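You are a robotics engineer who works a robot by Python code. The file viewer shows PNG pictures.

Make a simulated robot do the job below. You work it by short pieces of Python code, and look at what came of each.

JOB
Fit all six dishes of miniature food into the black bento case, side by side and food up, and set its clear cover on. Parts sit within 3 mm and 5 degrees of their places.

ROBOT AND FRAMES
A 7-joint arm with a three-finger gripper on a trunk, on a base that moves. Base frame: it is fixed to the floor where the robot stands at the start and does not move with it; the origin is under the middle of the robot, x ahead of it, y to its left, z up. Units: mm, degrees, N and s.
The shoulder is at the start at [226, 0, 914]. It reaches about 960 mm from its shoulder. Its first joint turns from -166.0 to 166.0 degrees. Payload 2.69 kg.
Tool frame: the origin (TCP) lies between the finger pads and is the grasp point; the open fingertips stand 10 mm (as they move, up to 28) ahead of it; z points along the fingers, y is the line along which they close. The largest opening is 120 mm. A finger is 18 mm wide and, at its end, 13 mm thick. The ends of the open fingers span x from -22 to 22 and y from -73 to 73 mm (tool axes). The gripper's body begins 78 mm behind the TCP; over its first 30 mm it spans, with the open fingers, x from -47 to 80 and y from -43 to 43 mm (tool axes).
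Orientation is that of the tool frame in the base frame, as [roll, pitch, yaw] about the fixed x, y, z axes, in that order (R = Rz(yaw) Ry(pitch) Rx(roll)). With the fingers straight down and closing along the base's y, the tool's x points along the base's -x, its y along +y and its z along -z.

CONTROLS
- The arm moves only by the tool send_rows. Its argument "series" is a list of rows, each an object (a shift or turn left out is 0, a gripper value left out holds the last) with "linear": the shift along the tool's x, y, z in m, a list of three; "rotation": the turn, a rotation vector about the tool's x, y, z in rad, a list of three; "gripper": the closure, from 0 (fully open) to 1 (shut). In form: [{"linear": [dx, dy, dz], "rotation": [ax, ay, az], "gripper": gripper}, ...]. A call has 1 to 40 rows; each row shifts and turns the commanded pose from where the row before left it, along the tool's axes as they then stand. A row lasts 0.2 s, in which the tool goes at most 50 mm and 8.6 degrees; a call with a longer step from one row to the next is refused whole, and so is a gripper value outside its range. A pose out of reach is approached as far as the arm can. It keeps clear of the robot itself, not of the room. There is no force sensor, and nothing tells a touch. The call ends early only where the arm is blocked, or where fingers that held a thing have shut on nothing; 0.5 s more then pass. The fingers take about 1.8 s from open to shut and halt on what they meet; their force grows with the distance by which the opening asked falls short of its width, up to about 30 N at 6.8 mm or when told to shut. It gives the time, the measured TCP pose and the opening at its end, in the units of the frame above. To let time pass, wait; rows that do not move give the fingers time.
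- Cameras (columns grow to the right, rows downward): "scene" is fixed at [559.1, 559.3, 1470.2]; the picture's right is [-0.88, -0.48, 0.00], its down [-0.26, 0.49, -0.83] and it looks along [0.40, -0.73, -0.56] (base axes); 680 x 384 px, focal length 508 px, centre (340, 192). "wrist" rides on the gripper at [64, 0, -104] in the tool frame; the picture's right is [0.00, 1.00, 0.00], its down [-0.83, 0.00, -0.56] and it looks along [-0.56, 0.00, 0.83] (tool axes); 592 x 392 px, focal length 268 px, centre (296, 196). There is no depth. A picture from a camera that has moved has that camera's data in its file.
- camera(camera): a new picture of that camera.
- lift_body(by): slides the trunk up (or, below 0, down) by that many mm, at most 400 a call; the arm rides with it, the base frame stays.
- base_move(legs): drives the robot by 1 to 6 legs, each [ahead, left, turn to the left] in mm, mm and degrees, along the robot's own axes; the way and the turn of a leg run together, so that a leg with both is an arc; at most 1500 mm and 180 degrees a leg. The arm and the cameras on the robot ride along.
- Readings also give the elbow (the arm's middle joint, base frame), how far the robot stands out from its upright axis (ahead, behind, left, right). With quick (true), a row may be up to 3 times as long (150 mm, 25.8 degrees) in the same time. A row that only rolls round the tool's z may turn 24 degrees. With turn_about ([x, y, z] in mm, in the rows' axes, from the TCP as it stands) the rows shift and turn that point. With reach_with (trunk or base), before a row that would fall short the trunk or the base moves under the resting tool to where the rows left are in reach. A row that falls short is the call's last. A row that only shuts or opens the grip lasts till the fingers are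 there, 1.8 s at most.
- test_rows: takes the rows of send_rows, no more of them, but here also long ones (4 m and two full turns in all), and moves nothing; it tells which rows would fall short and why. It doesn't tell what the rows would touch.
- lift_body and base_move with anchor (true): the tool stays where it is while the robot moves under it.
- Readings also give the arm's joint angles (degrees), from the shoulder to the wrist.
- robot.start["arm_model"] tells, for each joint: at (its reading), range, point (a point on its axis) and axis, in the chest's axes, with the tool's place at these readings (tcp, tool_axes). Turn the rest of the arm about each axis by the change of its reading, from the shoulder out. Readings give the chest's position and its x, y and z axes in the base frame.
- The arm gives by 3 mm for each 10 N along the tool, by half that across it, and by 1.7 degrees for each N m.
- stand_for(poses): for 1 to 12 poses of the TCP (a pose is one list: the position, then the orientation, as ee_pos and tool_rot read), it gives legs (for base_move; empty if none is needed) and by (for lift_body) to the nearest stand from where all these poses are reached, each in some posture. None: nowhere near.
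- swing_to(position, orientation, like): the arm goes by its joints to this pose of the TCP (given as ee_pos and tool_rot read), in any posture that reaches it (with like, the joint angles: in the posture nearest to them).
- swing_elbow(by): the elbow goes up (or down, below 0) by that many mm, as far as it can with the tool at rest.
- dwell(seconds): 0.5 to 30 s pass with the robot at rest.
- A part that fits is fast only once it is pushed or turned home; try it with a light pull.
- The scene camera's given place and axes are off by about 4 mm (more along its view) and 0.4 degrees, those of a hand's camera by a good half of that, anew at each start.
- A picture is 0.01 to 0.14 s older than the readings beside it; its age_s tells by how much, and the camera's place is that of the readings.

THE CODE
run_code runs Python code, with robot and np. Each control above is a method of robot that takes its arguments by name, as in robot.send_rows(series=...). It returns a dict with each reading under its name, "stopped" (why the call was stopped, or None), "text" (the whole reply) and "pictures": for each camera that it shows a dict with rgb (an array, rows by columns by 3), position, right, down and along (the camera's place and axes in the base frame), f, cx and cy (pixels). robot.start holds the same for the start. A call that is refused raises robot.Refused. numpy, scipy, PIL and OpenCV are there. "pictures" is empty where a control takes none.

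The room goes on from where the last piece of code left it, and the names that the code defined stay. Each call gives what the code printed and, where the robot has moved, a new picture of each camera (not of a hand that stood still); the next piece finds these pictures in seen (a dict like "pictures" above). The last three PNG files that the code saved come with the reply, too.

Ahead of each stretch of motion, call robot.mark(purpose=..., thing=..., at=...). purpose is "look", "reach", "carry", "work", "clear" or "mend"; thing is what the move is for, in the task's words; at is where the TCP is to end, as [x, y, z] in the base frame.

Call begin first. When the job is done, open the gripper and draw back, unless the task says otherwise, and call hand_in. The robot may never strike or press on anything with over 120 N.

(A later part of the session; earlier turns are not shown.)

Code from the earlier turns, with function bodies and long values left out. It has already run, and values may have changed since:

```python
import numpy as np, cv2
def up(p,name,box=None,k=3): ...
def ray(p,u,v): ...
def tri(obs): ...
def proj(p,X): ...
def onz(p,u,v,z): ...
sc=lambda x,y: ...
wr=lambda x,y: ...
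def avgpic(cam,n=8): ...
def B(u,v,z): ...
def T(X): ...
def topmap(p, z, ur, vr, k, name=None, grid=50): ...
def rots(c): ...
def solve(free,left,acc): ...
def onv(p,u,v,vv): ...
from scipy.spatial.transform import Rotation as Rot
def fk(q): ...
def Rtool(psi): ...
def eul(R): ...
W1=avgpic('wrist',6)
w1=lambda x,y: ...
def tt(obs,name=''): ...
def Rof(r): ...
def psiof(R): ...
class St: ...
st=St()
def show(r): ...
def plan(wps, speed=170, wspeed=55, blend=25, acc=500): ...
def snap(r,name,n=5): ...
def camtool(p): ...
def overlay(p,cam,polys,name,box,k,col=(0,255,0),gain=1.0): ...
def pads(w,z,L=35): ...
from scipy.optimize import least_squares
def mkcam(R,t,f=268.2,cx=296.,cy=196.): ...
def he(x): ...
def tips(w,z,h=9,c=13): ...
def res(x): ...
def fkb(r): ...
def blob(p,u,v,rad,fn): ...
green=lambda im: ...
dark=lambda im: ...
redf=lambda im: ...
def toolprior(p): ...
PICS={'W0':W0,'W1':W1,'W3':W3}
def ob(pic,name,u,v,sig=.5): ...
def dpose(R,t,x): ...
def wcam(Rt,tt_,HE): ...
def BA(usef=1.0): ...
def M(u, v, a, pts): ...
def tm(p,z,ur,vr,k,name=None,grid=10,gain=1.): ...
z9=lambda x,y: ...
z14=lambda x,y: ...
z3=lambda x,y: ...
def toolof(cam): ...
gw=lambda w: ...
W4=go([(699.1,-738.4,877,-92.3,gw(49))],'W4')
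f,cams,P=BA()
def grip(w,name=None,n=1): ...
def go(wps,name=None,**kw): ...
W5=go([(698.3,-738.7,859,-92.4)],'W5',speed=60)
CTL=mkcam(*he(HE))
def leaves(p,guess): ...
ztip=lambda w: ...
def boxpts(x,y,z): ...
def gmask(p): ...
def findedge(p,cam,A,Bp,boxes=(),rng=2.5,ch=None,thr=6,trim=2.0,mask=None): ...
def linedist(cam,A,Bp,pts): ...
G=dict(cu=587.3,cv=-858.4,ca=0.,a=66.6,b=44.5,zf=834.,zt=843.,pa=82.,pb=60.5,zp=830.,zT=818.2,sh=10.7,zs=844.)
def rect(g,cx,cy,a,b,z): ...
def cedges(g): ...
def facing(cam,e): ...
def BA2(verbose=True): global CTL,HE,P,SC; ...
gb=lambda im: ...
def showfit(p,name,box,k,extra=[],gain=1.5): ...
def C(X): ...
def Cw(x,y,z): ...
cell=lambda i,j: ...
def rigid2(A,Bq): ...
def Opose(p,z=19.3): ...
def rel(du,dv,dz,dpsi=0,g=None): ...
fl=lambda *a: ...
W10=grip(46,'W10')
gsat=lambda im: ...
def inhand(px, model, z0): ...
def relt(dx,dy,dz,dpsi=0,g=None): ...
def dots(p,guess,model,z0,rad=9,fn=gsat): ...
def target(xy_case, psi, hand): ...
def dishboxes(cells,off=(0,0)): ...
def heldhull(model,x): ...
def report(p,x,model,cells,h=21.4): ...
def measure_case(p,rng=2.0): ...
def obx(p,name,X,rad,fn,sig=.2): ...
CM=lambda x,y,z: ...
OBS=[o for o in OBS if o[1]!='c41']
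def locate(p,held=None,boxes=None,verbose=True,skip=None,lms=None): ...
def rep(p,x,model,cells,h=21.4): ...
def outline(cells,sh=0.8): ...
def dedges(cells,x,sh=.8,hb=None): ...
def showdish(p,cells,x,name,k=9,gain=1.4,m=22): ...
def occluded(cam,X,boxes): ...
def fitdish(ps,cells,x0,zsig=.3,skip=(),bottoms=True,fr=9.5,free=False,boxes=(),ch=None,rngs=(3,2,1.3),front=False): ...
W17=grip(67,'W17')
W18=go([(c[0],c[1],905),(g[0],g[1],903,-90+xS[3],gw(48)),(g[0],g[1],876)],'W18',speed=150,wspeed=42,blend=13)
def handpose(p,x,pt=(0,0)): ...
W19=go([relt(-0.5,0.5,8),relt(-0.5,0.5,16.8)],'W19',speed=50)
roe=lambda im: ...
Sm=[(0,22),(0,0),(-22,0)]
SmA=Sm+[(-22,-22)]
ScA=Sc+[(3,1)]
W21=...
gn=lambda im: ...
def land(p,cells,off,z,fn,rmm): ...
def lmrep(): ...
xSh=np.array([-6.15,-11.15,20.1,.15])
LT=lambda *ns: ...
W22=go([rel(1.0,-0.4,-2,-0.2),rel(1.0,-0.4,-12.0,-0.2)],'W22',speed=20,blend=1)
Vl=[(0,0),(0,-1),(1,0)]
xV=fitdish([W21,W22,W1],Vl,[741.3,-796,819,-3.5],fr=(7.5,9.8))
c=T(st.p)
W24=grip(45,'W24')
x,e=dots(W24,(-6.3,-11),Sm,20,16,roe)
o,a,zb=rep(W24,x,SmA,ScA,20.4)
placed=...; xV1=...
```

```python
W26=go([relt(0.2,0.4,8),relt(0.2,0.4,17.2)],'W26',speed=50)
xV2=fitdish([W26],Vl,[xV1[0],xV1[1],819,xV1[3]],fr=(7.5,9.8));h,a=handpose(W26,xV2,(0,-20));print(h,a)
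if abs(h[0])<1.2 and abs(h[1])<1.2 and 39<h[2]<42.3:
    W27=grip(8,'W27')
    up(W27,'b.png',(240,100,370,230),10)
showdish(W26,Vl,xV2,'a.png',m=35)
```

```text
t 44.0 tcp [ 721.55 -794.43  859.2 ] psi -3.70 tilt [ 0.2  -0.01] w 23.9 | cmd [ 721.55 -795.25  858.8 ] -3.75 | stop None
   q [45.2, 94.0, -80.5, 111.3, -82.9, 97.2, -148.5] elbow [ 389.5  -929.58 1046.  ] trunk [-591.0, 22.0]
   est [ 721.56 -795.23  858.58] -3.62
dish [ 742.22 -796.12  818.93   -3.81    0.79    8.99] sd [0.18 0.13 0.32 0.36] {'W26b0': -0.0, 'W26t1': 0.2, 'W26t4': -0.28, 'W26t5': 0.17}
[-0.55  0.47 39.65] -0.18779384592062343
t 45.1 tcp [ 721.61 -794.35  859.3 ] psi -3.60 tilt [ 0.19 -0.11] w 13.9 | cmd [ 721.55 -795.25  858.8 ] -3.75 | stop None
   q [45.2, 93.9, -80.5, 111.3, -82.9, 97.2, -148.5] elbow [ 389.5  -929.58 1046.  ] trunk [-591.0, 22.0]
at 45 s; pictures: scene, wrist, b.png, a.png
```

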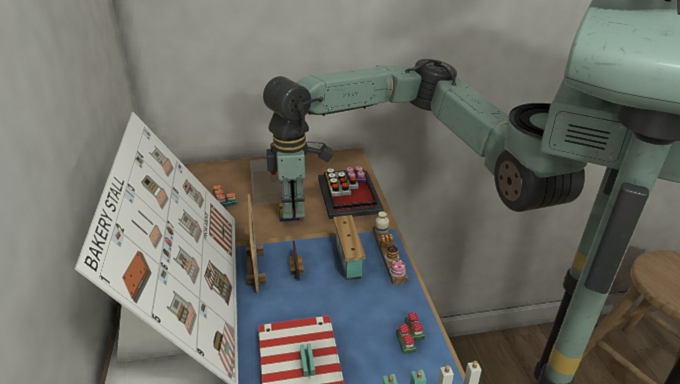

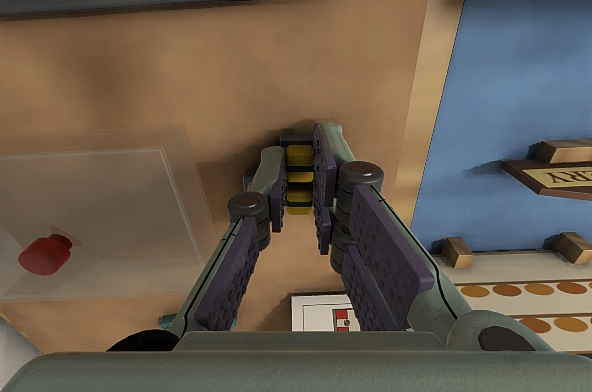

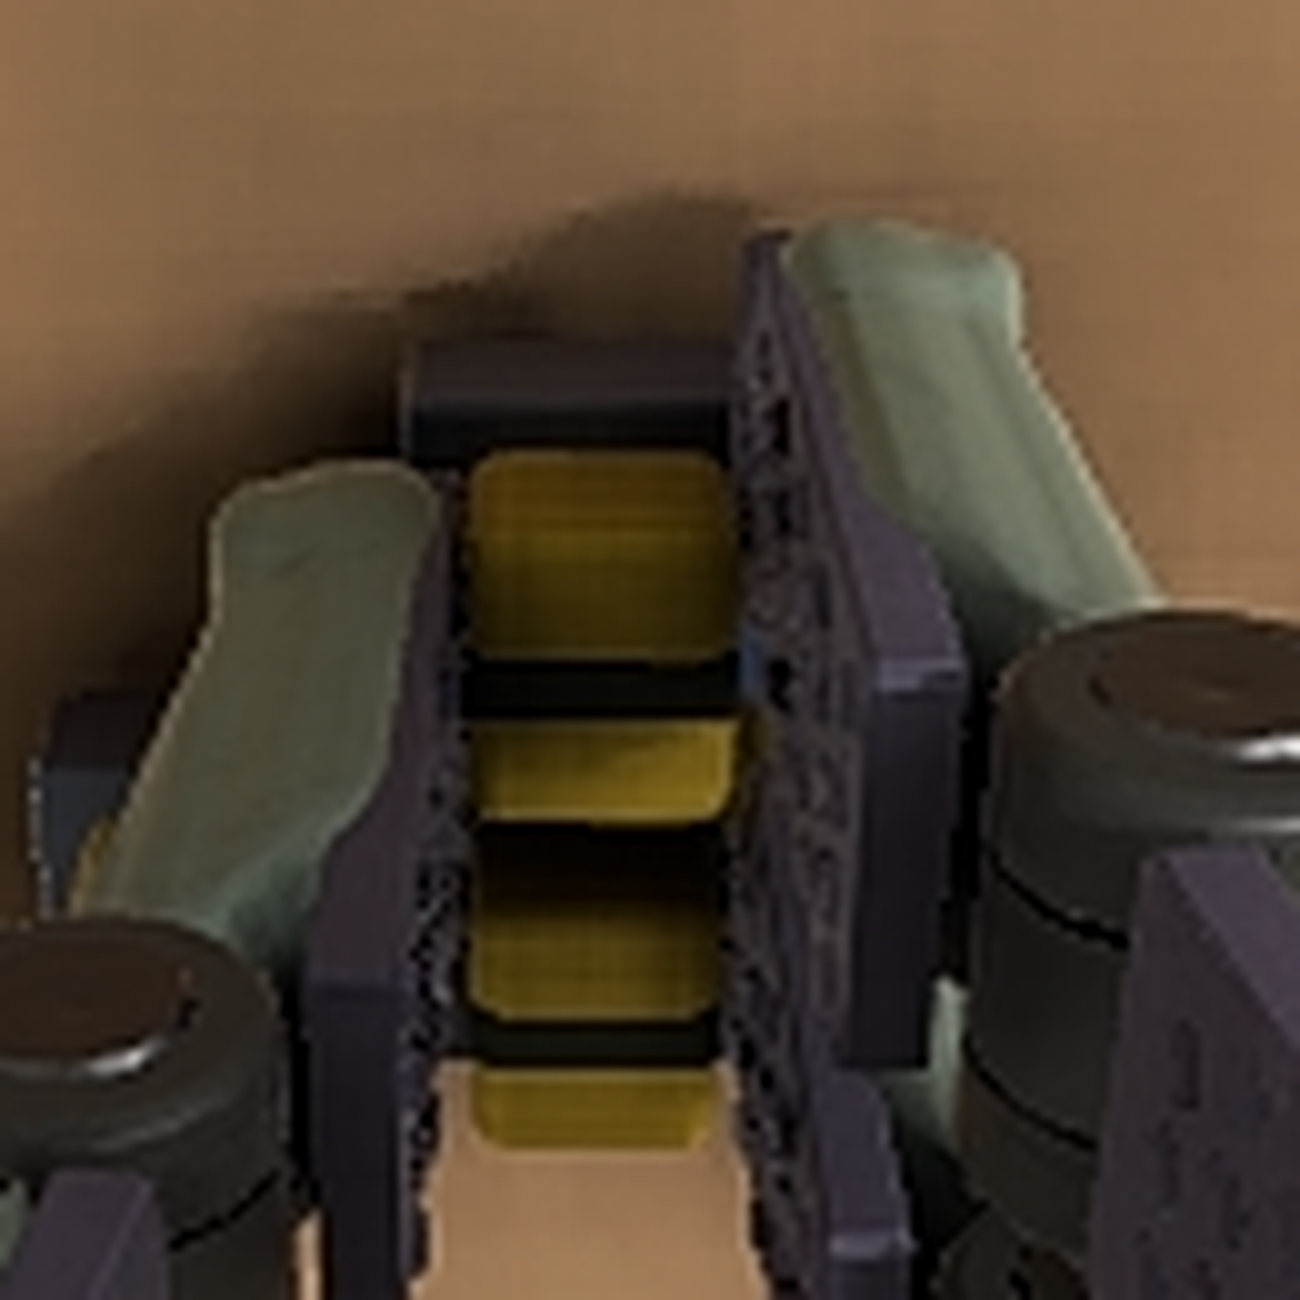

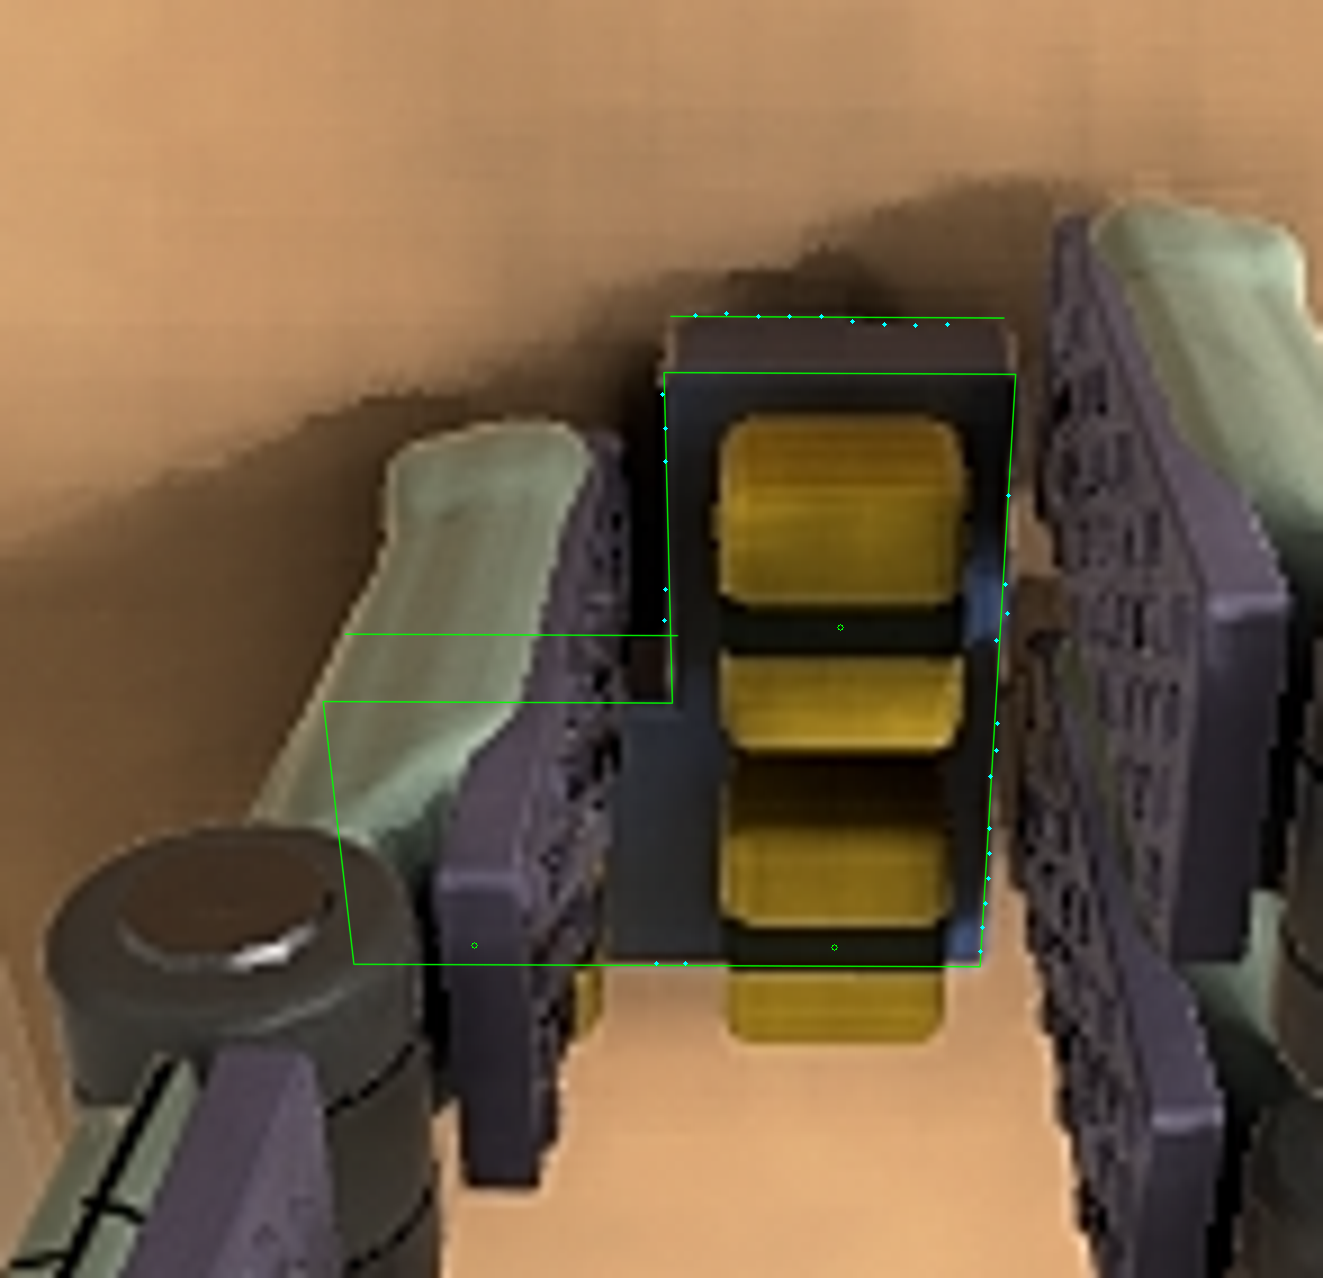

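```python
Vm=[(22,0),(0,0),(0,-22)];Vc=[(0,3),(1,3),(1,2)]
A=np.array([onz(CTL,300.3,169.0,18.7),onz(CTL,299.4,204.6,18.7)]);print(A)
xVh=np.array([(A[0,0]-22+A[1,0])/2,A[:,1].mean(),18.7,0.]);print(xVh)
psi=-90+G['ca']
tu,tv=target(cell(1,3)+[0.3,0.6],psi,xVh[:2]);print(tu,tv,psi)
robot.mark(purpose='carry',thing='blue egg dish of miniature food',at=fl(tu,tv,874.5))
c=T(st.p)
W28=go([(c[0],c[1],905),(tu,tv,905,psi),(tu,tv,886,psi)],'W28',speed=120,wspeed=42,blend=14)
locate(W28,heldhull(Vm,xVh),placed,skip=['it3']);rep(W28,xVh,Vm,Vc,21.2)
def heldpolys(p,x,model,h):
    Rt,tp=toolof(p['cam']);c,s_=np.cos(np.radians(x[3])),np.sin(np.radians(x[3]))
    m=outline([(round(a/22),round(b/22)) for a,b in model],.7);m=np.r_[m,m[:1]]
    f=lambda m,z:np.c_[x[0]+c*m[:,0]-s_*m[:,1],x[1]+s_*m[:,0]+c*m[:,1],np.full(len(m),z)]@Rt.T+tp
    return [f(m,x[2]+h),f(m,x[2]+h-9)]+[f(np.array([q],float),x[2]) for q in model]
showfit(W28,'a.png',(60,40,390,320),5,heldpolys(W28,xVh,Vm,21.2))
```

```text
[[  1.15  -0.07  18.7 ]
 [-20.94  -0.32  18.7 ]]
[-20.89  -0.19  18.7    0.  ]
621.4323724071523 -804.7396529517066 -90.30123554421534
t 48.3 tcp [ 620.84 -803.59  885.9 ] psi -90.40 tilt [ 0.1 -0.1] w 13.9 | cmd [ 621.43 -804.74  886.  ] -90.30 | stop None
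   q [63.3, 105.3, -79.7, 125.5, -71.7, 89.1, -65.2] elbow [ 279.53 -924.43 1115.3 ] trunk [-591.0, 22.0]
   est [ 620.61 -803.9   885.63] -90.31
   loc [ 620.28 -804.07  885.7 ] -90.32 tilt [ 0.14 -0.04] [-0.16 -0.33  0.07 -0.    0.   -0.  ] {'fl0': -0.13, 'it0': 0.05, 'pt0': 0.08, 'pt2': -0.02, 'pb3': 0.01} []
   in hand [-20.89  -0.19  18.7    0.  ] bottom z 845.79 off [-0.35 -0.46] -0.01
at 48 s; pictures: scene, wrist, a.png
```

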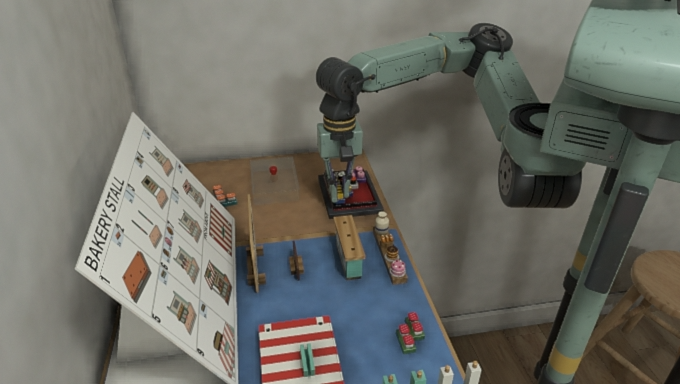

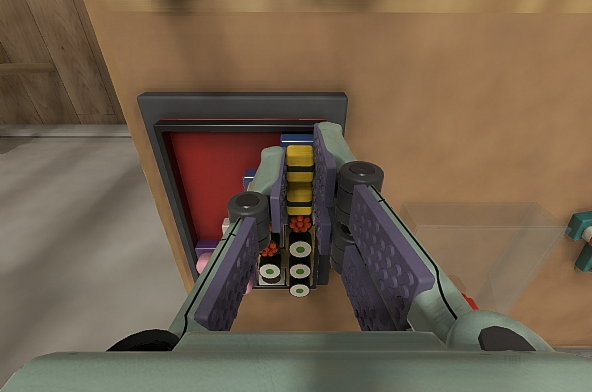

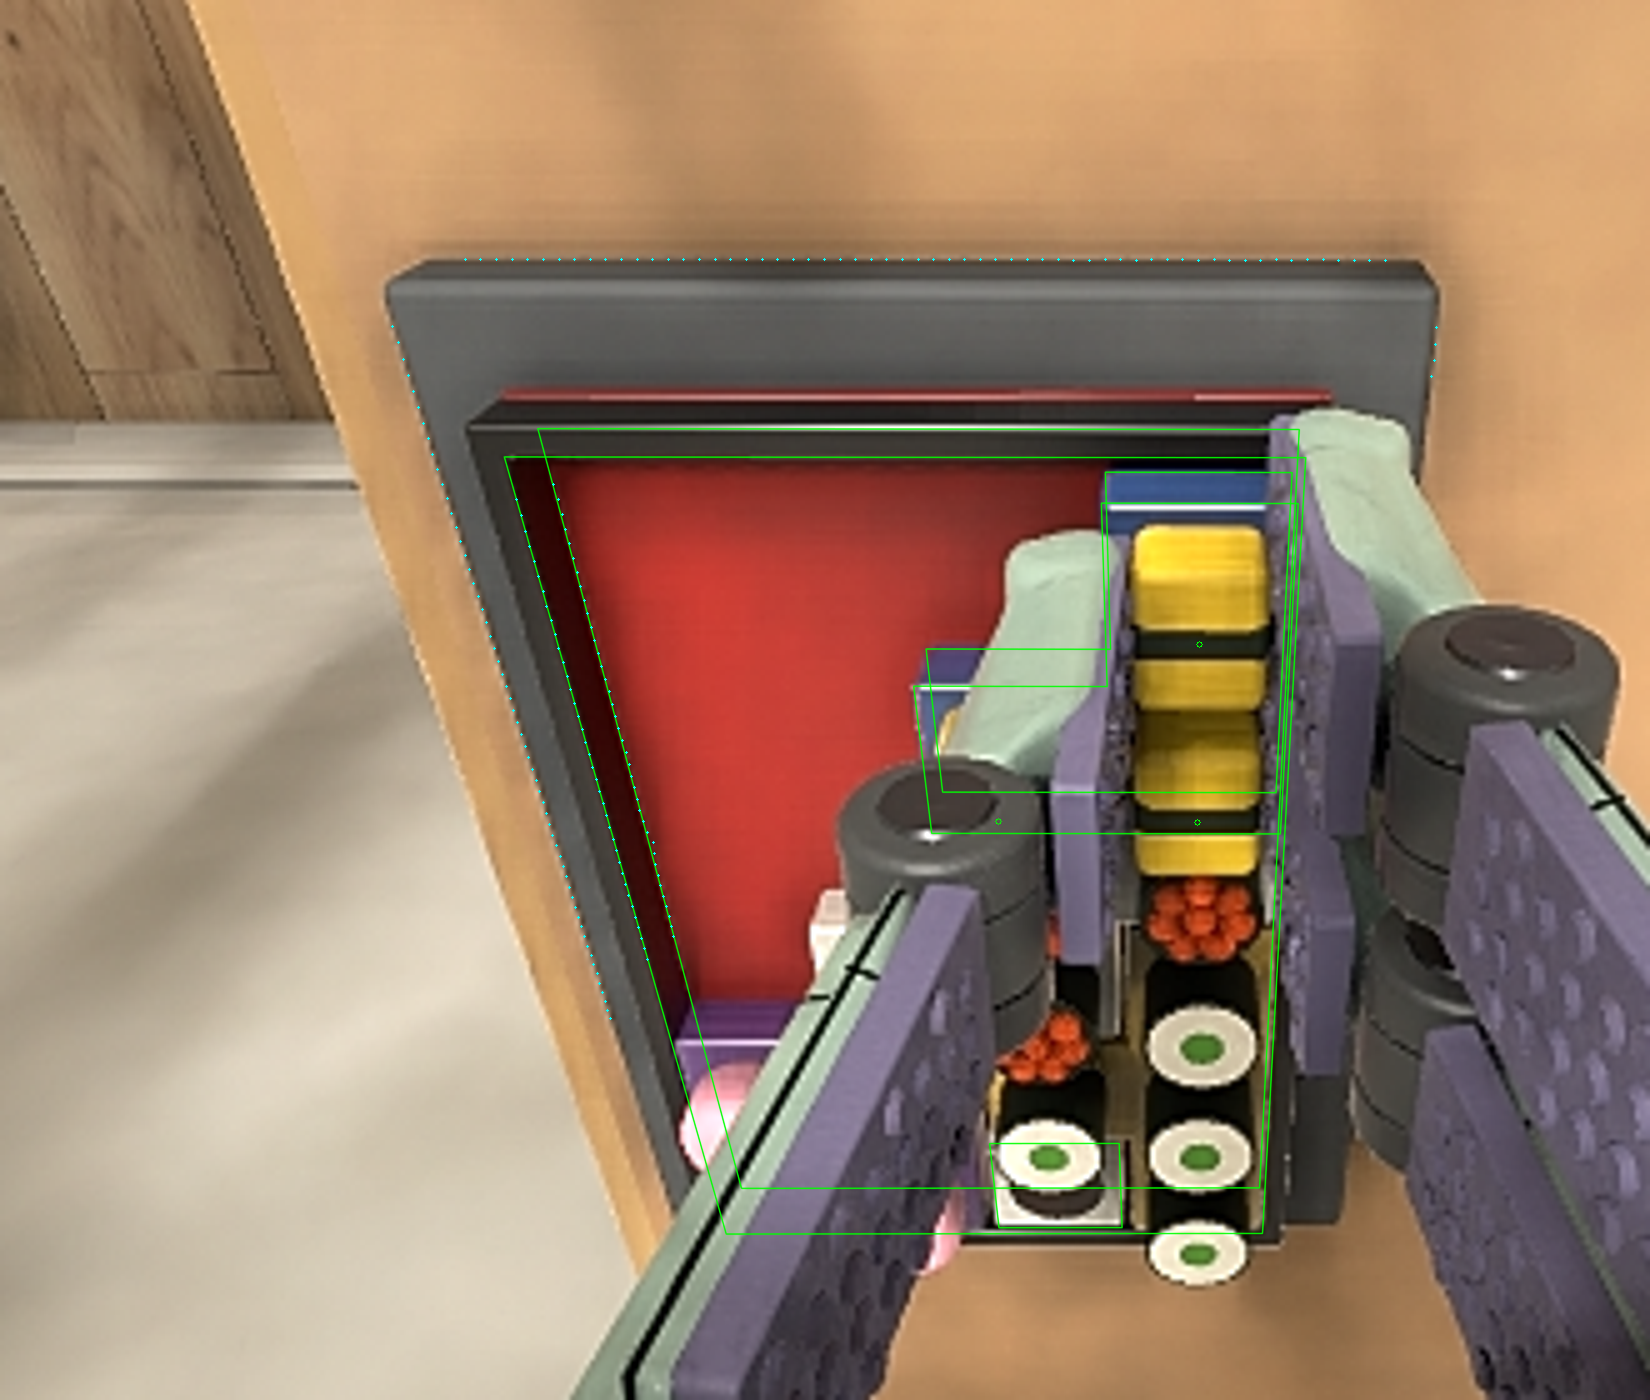

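```python
locate(W28,heldhull(Vm,xVh),placed,skip=[],lms=LT('33','43','53','42'));o,a,zb=rep(W28,xVh,Vm,Vc,21.2)
W29=go([rel(0.55,-0.4,-1.2),rel(0.55,-0.4,-11.6)],'W29',speed=20,blend=1)
locate(W29,heldhull(Vm,xVh),placed,skip=[],lms=LT('33','43','53','42'));o,a,zb=rep(W29,xVh,Vm,Vc,21.2)
showfit(W29,'a.png',(160,90,390,320),6,heldpolys(W29,xVh,Vm,21.2))
Ll=[(0,0),(-1,0),(1,0),(-1,-1)]
xL=fitdish([W1,W4,W5],Ll,[877.5,-893,819,11],fr=(8.5,10),rngs=(4,2.5,1.5));showdish(W4,Ll,xL,'b.png',k=10,m=12);showdish(W1,Ll,xL,'c.png',k=16,m=12)
```

```text
loc [ 620.22 -803.41  885.79] -90.30 tilt [ 0.25 -0.34] [-0.61  0.14  0.16 -0.17 -0.27  0.01] {'fl0': -0.14, 'it0': 0.05, 'pt0': 0.05, 'pt2': 0.05, 'it3': -1.13, 'pb3': 0.56} [array([0.01, 0.34]), array([0.03, 0.24]), array([ 0.08, -0.05]), array([0.05, 0.12])]
   in hand [-20.89  -0.19  18.7    0.  ] bottom z 845.94 off [-0.79 -0.44] 0.0
t 49.4 tcp [ 622.45 -803.99  875.5 ] psi -90.30 tilt [ 0.1 -0.1] w 13.9 | cmd [ 621.98 -805.14  874.4 ] -90.30 | stop None
   q [63.0, 104.7, -81.1, 125.8, -73.1, 88.3, -65.0] elbow [ 279.91 -923.32 1111.2 ] trunk [-591.0, 22.0]
   est [ 622.1  -804.8   874.92] -90.22
   loc [ 621.49 -804.48  875.29] -90.24 tilt [ 0.17 -0.13] [-0.68 -0.13  0.36 -0.01 -0.03 -0.02] {'fl0': -0.12, 'it0': 0.05, 'pt0': 0.08, 'it3': -0.6, 'pb3': 0.12} [array([-0.08,  0.12]), array([-0.02,  0.12]), array([ 0.04, -0.04]), array([0.01, 0.02])]
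   in hand [-20.89  -0.19  18.7    0.  ] bottom z 835.39 off [0.13 0.79] 0.06
dish [ 876.48 -894.71  819.     11.32    0.8     9.  ] sd [0.41 0.39 0.3  0.66] {'W1b0': -0.01, 'W1b2': 0.01, 'W1b5': 0.01}
at 49 s; pictures: scene, wrist, a.png, b.png, c.png
```

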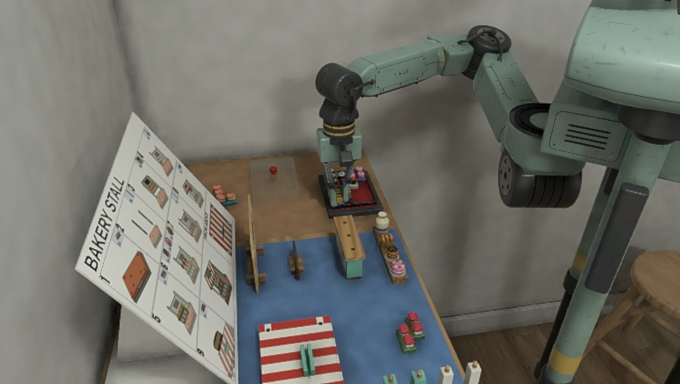

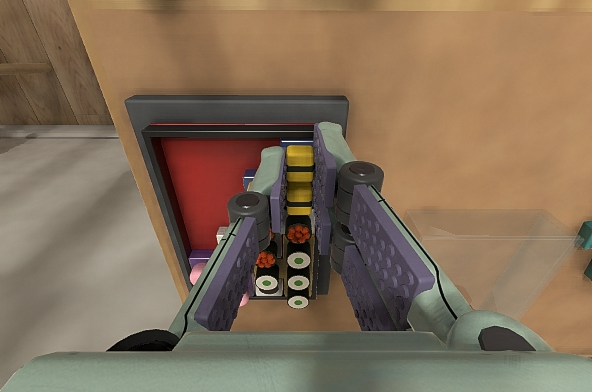

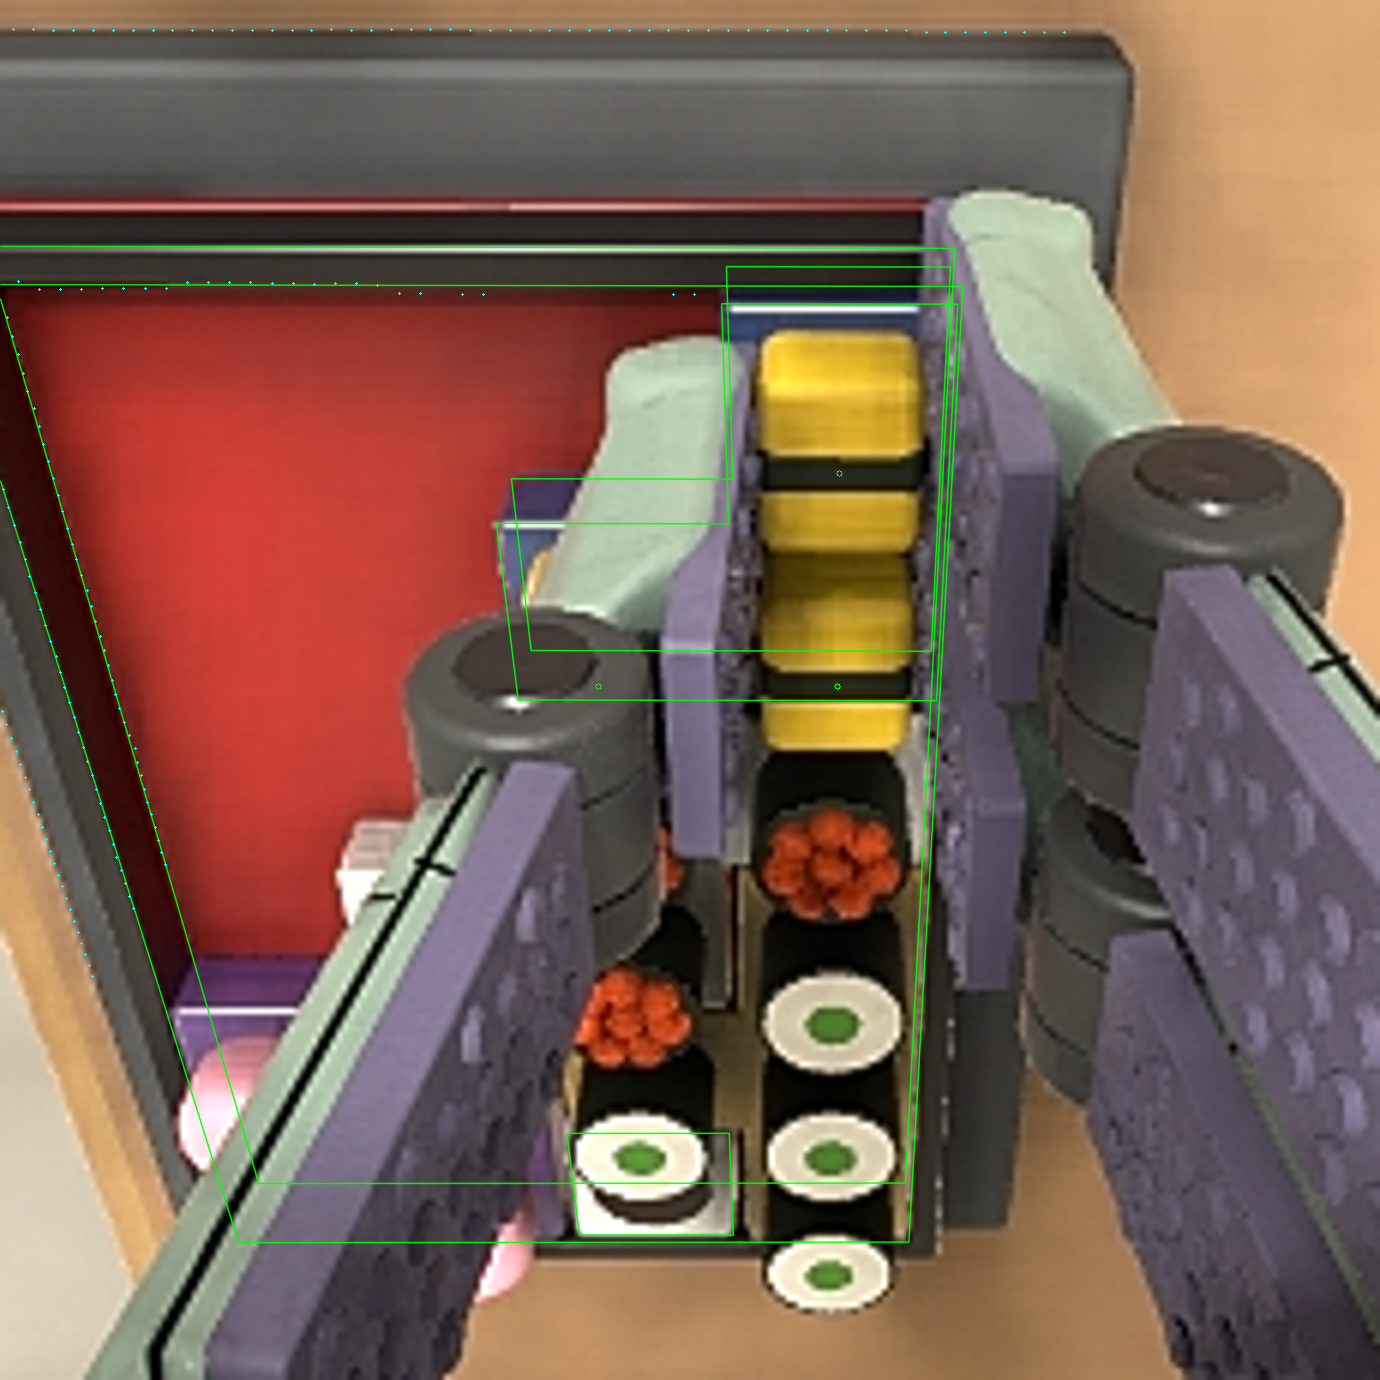

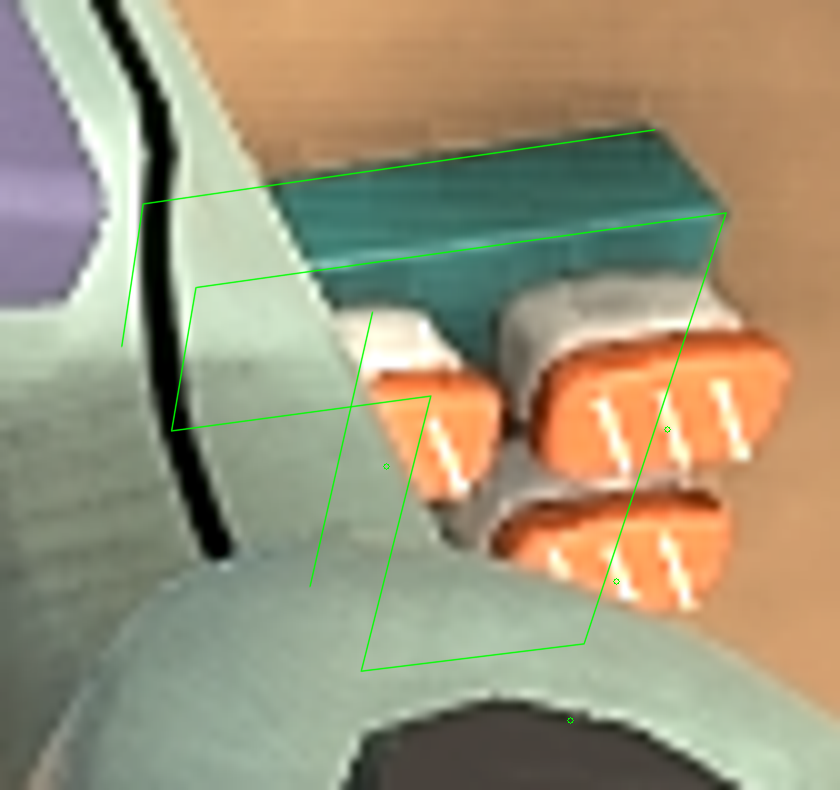

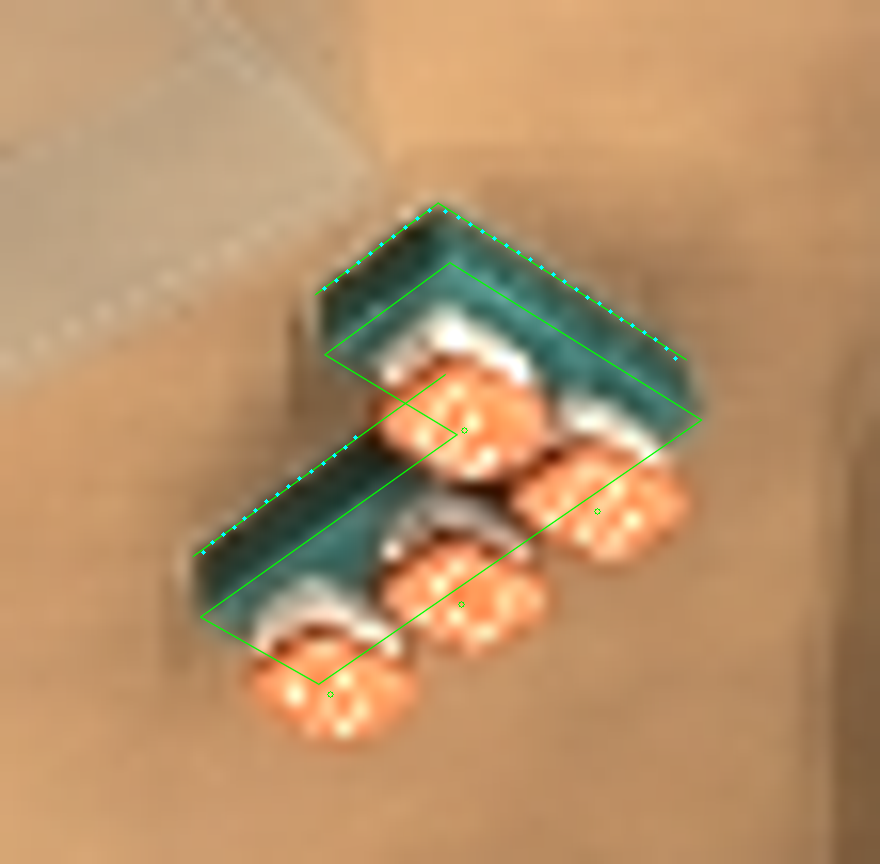

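```python
c=T(st.p)
robot.mark(purpose='clear',thing='blue egg dish of miniature food',at=fl(*c))
W30=grip(21,'W30')
locate(W30,heldhull(Vm,xVh),placed,skip=['it3'],lms=LT('33','43','53','42'))
placed+=dishboxes(Vc)
g=T(M(xL[0],xL[1],xL[3],[0,0,0]));print(g)
robot.mark(purpose='reach',thing='teal L-shaped salmon dish of miniature food',at=fl(g[0],g[1],859))
W31=go([(c[0],c[1],910),(g[0],g[1],910,-90+xL[3],gw(29)),(g[0],g[1],877)],'W31',speed=170,wspeed=42,blend=15)
xL1=fitdish([W31],Ll,[xL[0],xL[1],819,xL[3]],fr=(8.5,10));print(handpose(W31,xL1,(0,0)))
showdish(W31,Ll,xL1,'a.png',m=30,k=8)
```

```text
t 50.0 tcp [ 622.45 -803.99  875.4 ] psi -90.30 tilt [ 0.1 -0.1] w 21.2 | cmd [ 621.98 -805.14  874.4 ] -90.30 | stop None
   q [63.0, 104.7, -81.1, 125.8, -73.1, 88.4, -65.0] elbow [ 279.91 -923.32 1111.2 ] trunk [-591.0, 22.0]
   loc [ 621.53 -804.54  875.26] -90.23 tilt [ 0.14 -0.1 ] [-0.53 -0.07  0.36  0.02 -0.   -0.01] {'fl0': -0.11, 'it0': 0.05, 'pt0': 0.09, 'st1': 0.17, 'pb3': -0.03} [array([-0.11,  0.12]), array([-0.01,  0.2 ]), array([0.05, 0.05]), array([0.01, 0.04])]
[ 876.48 -894.71    0.  ]
t 52.8 tcp [ 877.74 -895.04  879.  ] psi -78.80 tilt [-0.02 -0.41] w 27.2 | cmd [ 876.48 -894.71  877.  ] -78.68 | stop None
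   q [22.5, 101.2, -91.3, 63.2, -79.6, 93.9, -99.4] elbow [ 517.71 -867.54 1082.2 ] trunk [-591.0, 22.0]
   est [ 877.31 -895.27  877.98] -78.69
dish [ 876.51 -894.91  819.     11.52    0.8     9.  ] sd [4.9  1.01 0.3  0.41] {'W31b5': 0.03}
(array([ 0.8 , -0.68, 58.97]), np.float64(0.21885946394809253))
at 53 s; pictures: scene, wrist, a.png
```

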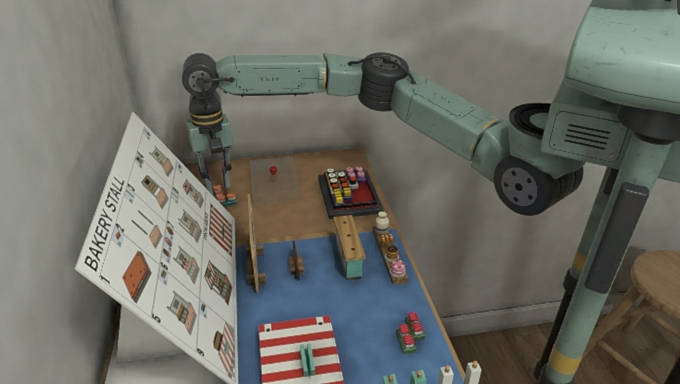

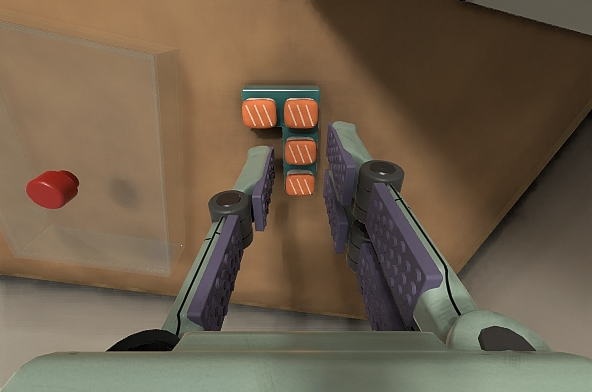

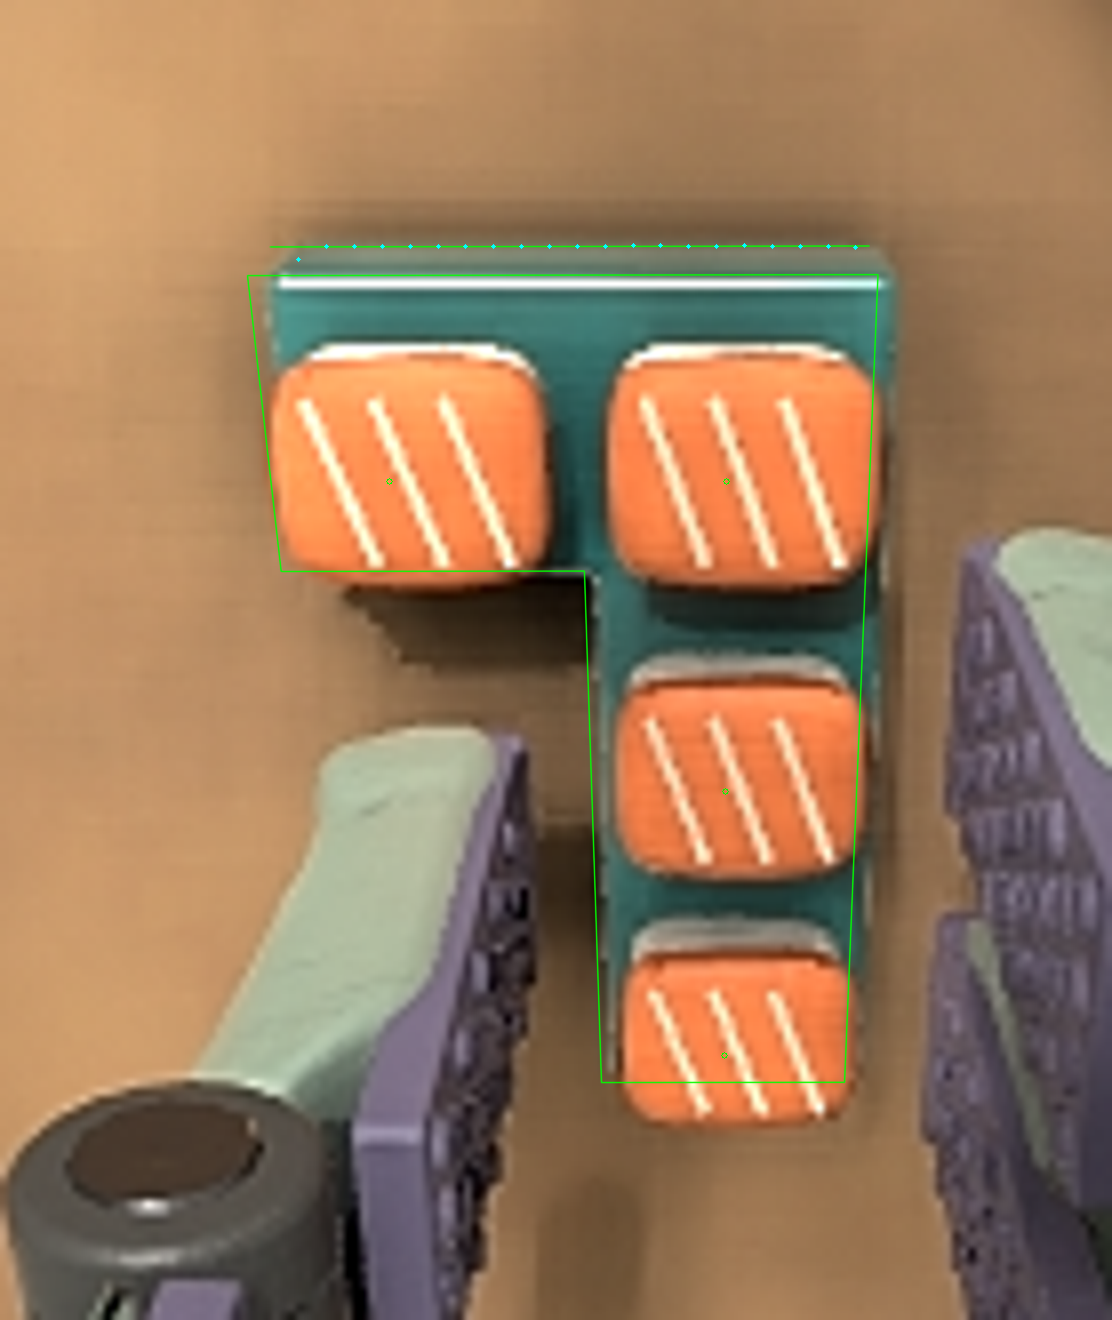

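```python
def stripes(p,model,x0,long_y=True,cam=None,zsig=2.,pr=True,six=False):
    # tool-frame fit of the three white stripes on each nigiri top
    cam=cam or CTL;model=np.array(model,float);im=p['rgb'][...,2].astype(float)
    def P3(x,m):
        R=Rot.from_rotvec(np.radians([x[8],x[9],0])).as_matrix()@Rot.from_euler('z',x[3],degrees=True).as_matrix()
        return np.c_[m,np.zeros(len(m))]@R.T+x[:3]
    def loc(l,s_): return np.array([s_,l]) if long_y else np.array([-l,s_])
    x=np.r_[x0,4.5,1.9,5.4,.7,0,0].astype(float)
    for it,sg in enumerate((1.6,1.0,0,0)):
        g=cv2.GaussianBlur(im,(0,0),sg) if sg else im;D=[]
        for c in model:
            m=np.zeros(im.shape,np.uint8);q=proj(cam,P3(x,np.array([c+loc(l,s_) for l,s_ in [(-7.5,6.1),(4.6,6.1),(7.5,-6.1),(-4.6,-6.1)]])))-.5
            cv2.fillConvexPoly(m,np.round(q*16).astype(np.int32),1,8,4);yy,xx=np.nonzero(m);D.append((np.c_[xx,yy]+.5,g[yy,xx]))
        def rs(x):
            o=[[(x[2]-x0[2])/zsig,(x[4]-4.5)/.1,(x[5]-1.9)/.1,(x[6]-5.4)/.2,(x[7]-.7)/.2],x[8:10]/(3 if six else .001)]
            for c,(px,val) in zip(model,D):
                t=0
                for k in (-1,0,1):
                    a,b=proj(cam,P3(x,np.array([c+loc(k*x[4]-x[5],x[6]),c+loc(k*x[4]+x[5],-x[6])])))
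                    u=np.clip((px-a)@(b-a)/((b-a)@(b-a)),0,1);t=t+np.exp(-.5*((px-a-u[:,None]*(b-a))**2).sum(1)/(x[7]**2+sg**2))
                d=(px-px.mean(0))/10;A=np.c_[t,np.ones(len(t)),d,d**2,d[:,0]*d[:,1]];co=np.linalg.lstsq(A,val,rcond=None)[0];co[0]=abs(co[0])
                o.append((A@co-val)/(val.std()*.5))
            return np.concatenate(o)
        f=least_squares(rs,x,loss='soft_l1');x=f.x
    if pr: print('   stripes',x,'rms',f.fun.std().round(2))
    return x[:4]
Lm=[(0,0),(22,0),(-22,0),(22,-22)];Lc=[(0,1),(0,0),(0,2),(1,0)]
x=stripes(W31,Lm,[0.8,0.5,37.7,0.])
```

```text
stripes [ 0.19  0.43 38.88 -0.18  4.5   1.88  5.19  0.6   0.    0.  ] rms 0.45
at 53 s; pictures: none, as the robot has not moved
```

```python
W32=go([relt(0.2,0.5,8),relt(0.2,0.5,18.6)],'W32',speed=50)
x=stripes(W32,Lm,[0,0,20.2,0.])
if abs(x[0])<1.5 and abs(x[1])<1.3 and 18.5<x[2]<22:
    W33=grip(12,'W33');xLh=stripes(W33,Lm,[x[0],0,x[2],0.])
    showfit(W33,'a.png',(210,80,380,230),8,heldpolys(W33,xLh,Lm,20.6),gain=1.2)
```

```text
t 53.9 tcp [ 877.86 -896.17  859.7 ] psi -78.80 tilt [-0.02 -0.41] w 27.2 | cmd [ 876.93 -894.42  858.4 ] -78.68 | stop None
   q [22.8, 99.9, -92.1, 64.2, -80.5, 92.3, -98.9] elbow [ 518.4  -873.37 1076.  ] trunk [-591.0, 22.0]
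   est [ 877.37 -895.01  859.68] -78.68
   stripes [ 0.09  0.23 19.69 -0.2   4.5   1.86  5.17  0.66  0.    0.  ] rms 0.47
t 55.0 tcp [ 877.92 -896.09  859.6 ] psi -78.80 tilt [-0.02 -0.41] w 17.1 | cmd [ 876.93 -894.42  858.4 ] -78.68 | stop None
   q [22.8, 99.9, -92.1, 64.2, -80.5, 92.3, -98.9] elbow [ 518.4  -873.37 1076.  ] trunk [-591.0, 22.0]
   stripes [-0.08 -0.17 19.66 -0.09  4.5   1.86  5.18  0.65  0.    0.  ] rms 0.52
at 55 s; pictures: scene, wrist, a.png
```

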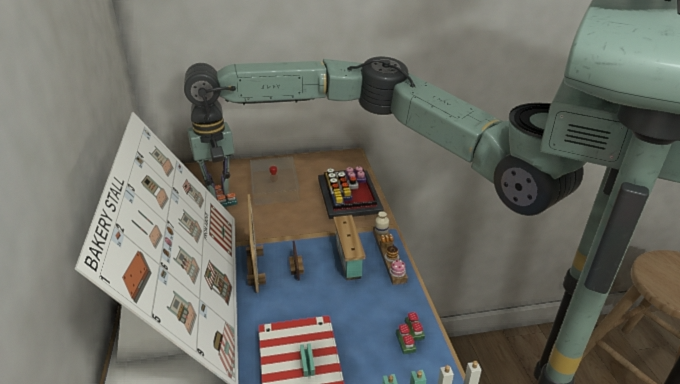

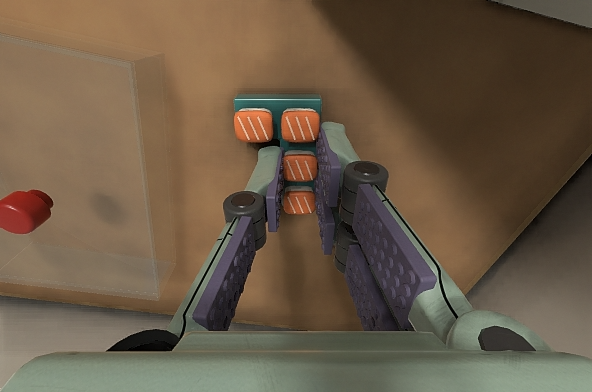

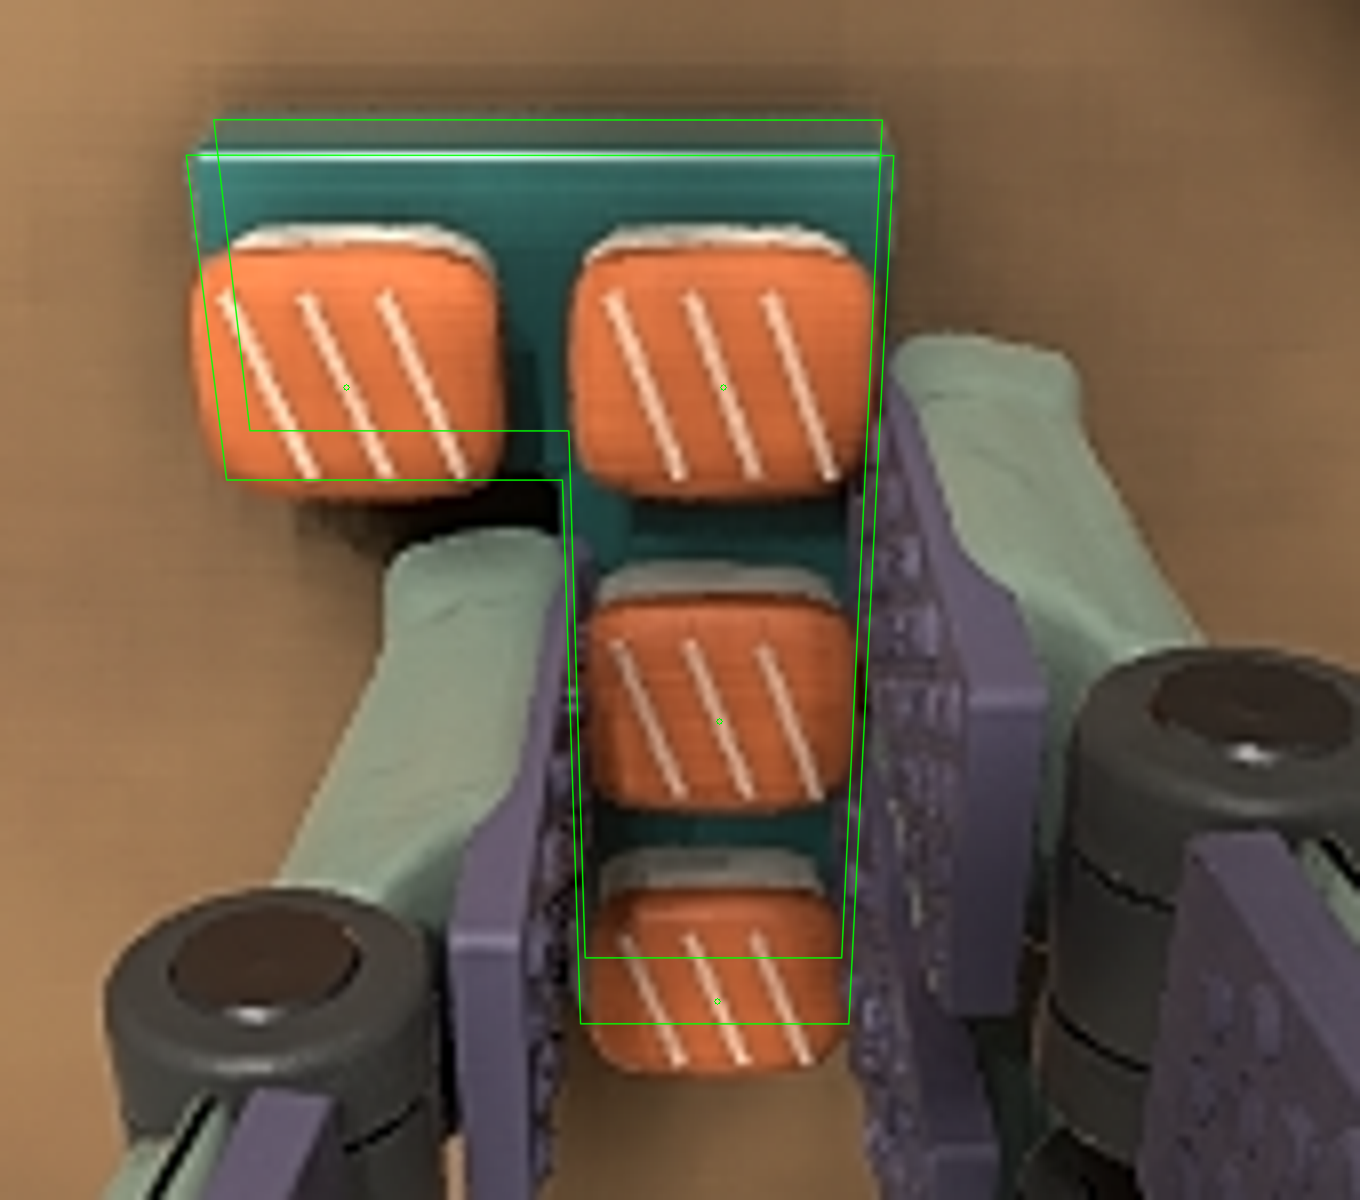

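```python
psi=G['ca']+xLh[3]
tu,tv=target(cell(0,1)+[0.2,0.3],psi,xLh[:2]);print(tu,tv,psi)
robot.mark(purpose='carry',thing='teal L-shaped salmon dish of miniature food',at=fl(tu,tv,875))
c=T(st.p)
W34=go([(c[0],c[1],918),(tu,tv,914,psi),(tu,tv,887,psi)],'W34',speed=150,wspeed=42,blend=15)
xLh=stripes(W34,Lm,xLh)
locate(W34,heldhull(Lm,xLh),placed);rep(W34,xLh,Lm,Lc,21.1)
showfit(W34,'a.png',(30,40,400,300),4.5,heldpolys(W34,xLh,Lm,21.1))
```

```text
576.8674626391149 -803.1289830346608 -0.39546464962405803
t 58.5 tcp [ 577.12 -802.29  887.8 ] psi -0.60 tilt [0.  0.1] w 17.1 | cmd [ 576.87 -803.13  887.  ] -0.40 | stop None
   q [68.5, 95.6, -72.9, 131.5, -74.2, 98.8, -153.4] elbow [ 244.   -927.95 1056.  ] trunk [-591.0, 22.0]
   est [ 576.27 -802.63  887.75] -0.56
   stripes [-0.11 -0.15 19.78 -0.11  4.5   1.84  5.13  0.68  0.    0.  ] rms 0.69
   loc [ 575.31 -803.42  887.9 ] -0.61 tilt [0.02 0.16] [-0.25 -1.21  0.15  0.02 -0.03 -0.05] {'it0': -0.17, 'pb0': 0.09, 'pt1': 0.08, 'st1': -0.16, 'pt3': -0.0} []
   in hand [-0.11 -0.15 19.78 -0.11] bottom z 847.01 off [ 0.35 -1.23] -0.2
at 58 s; pictures: scene, wrist, a.png
```

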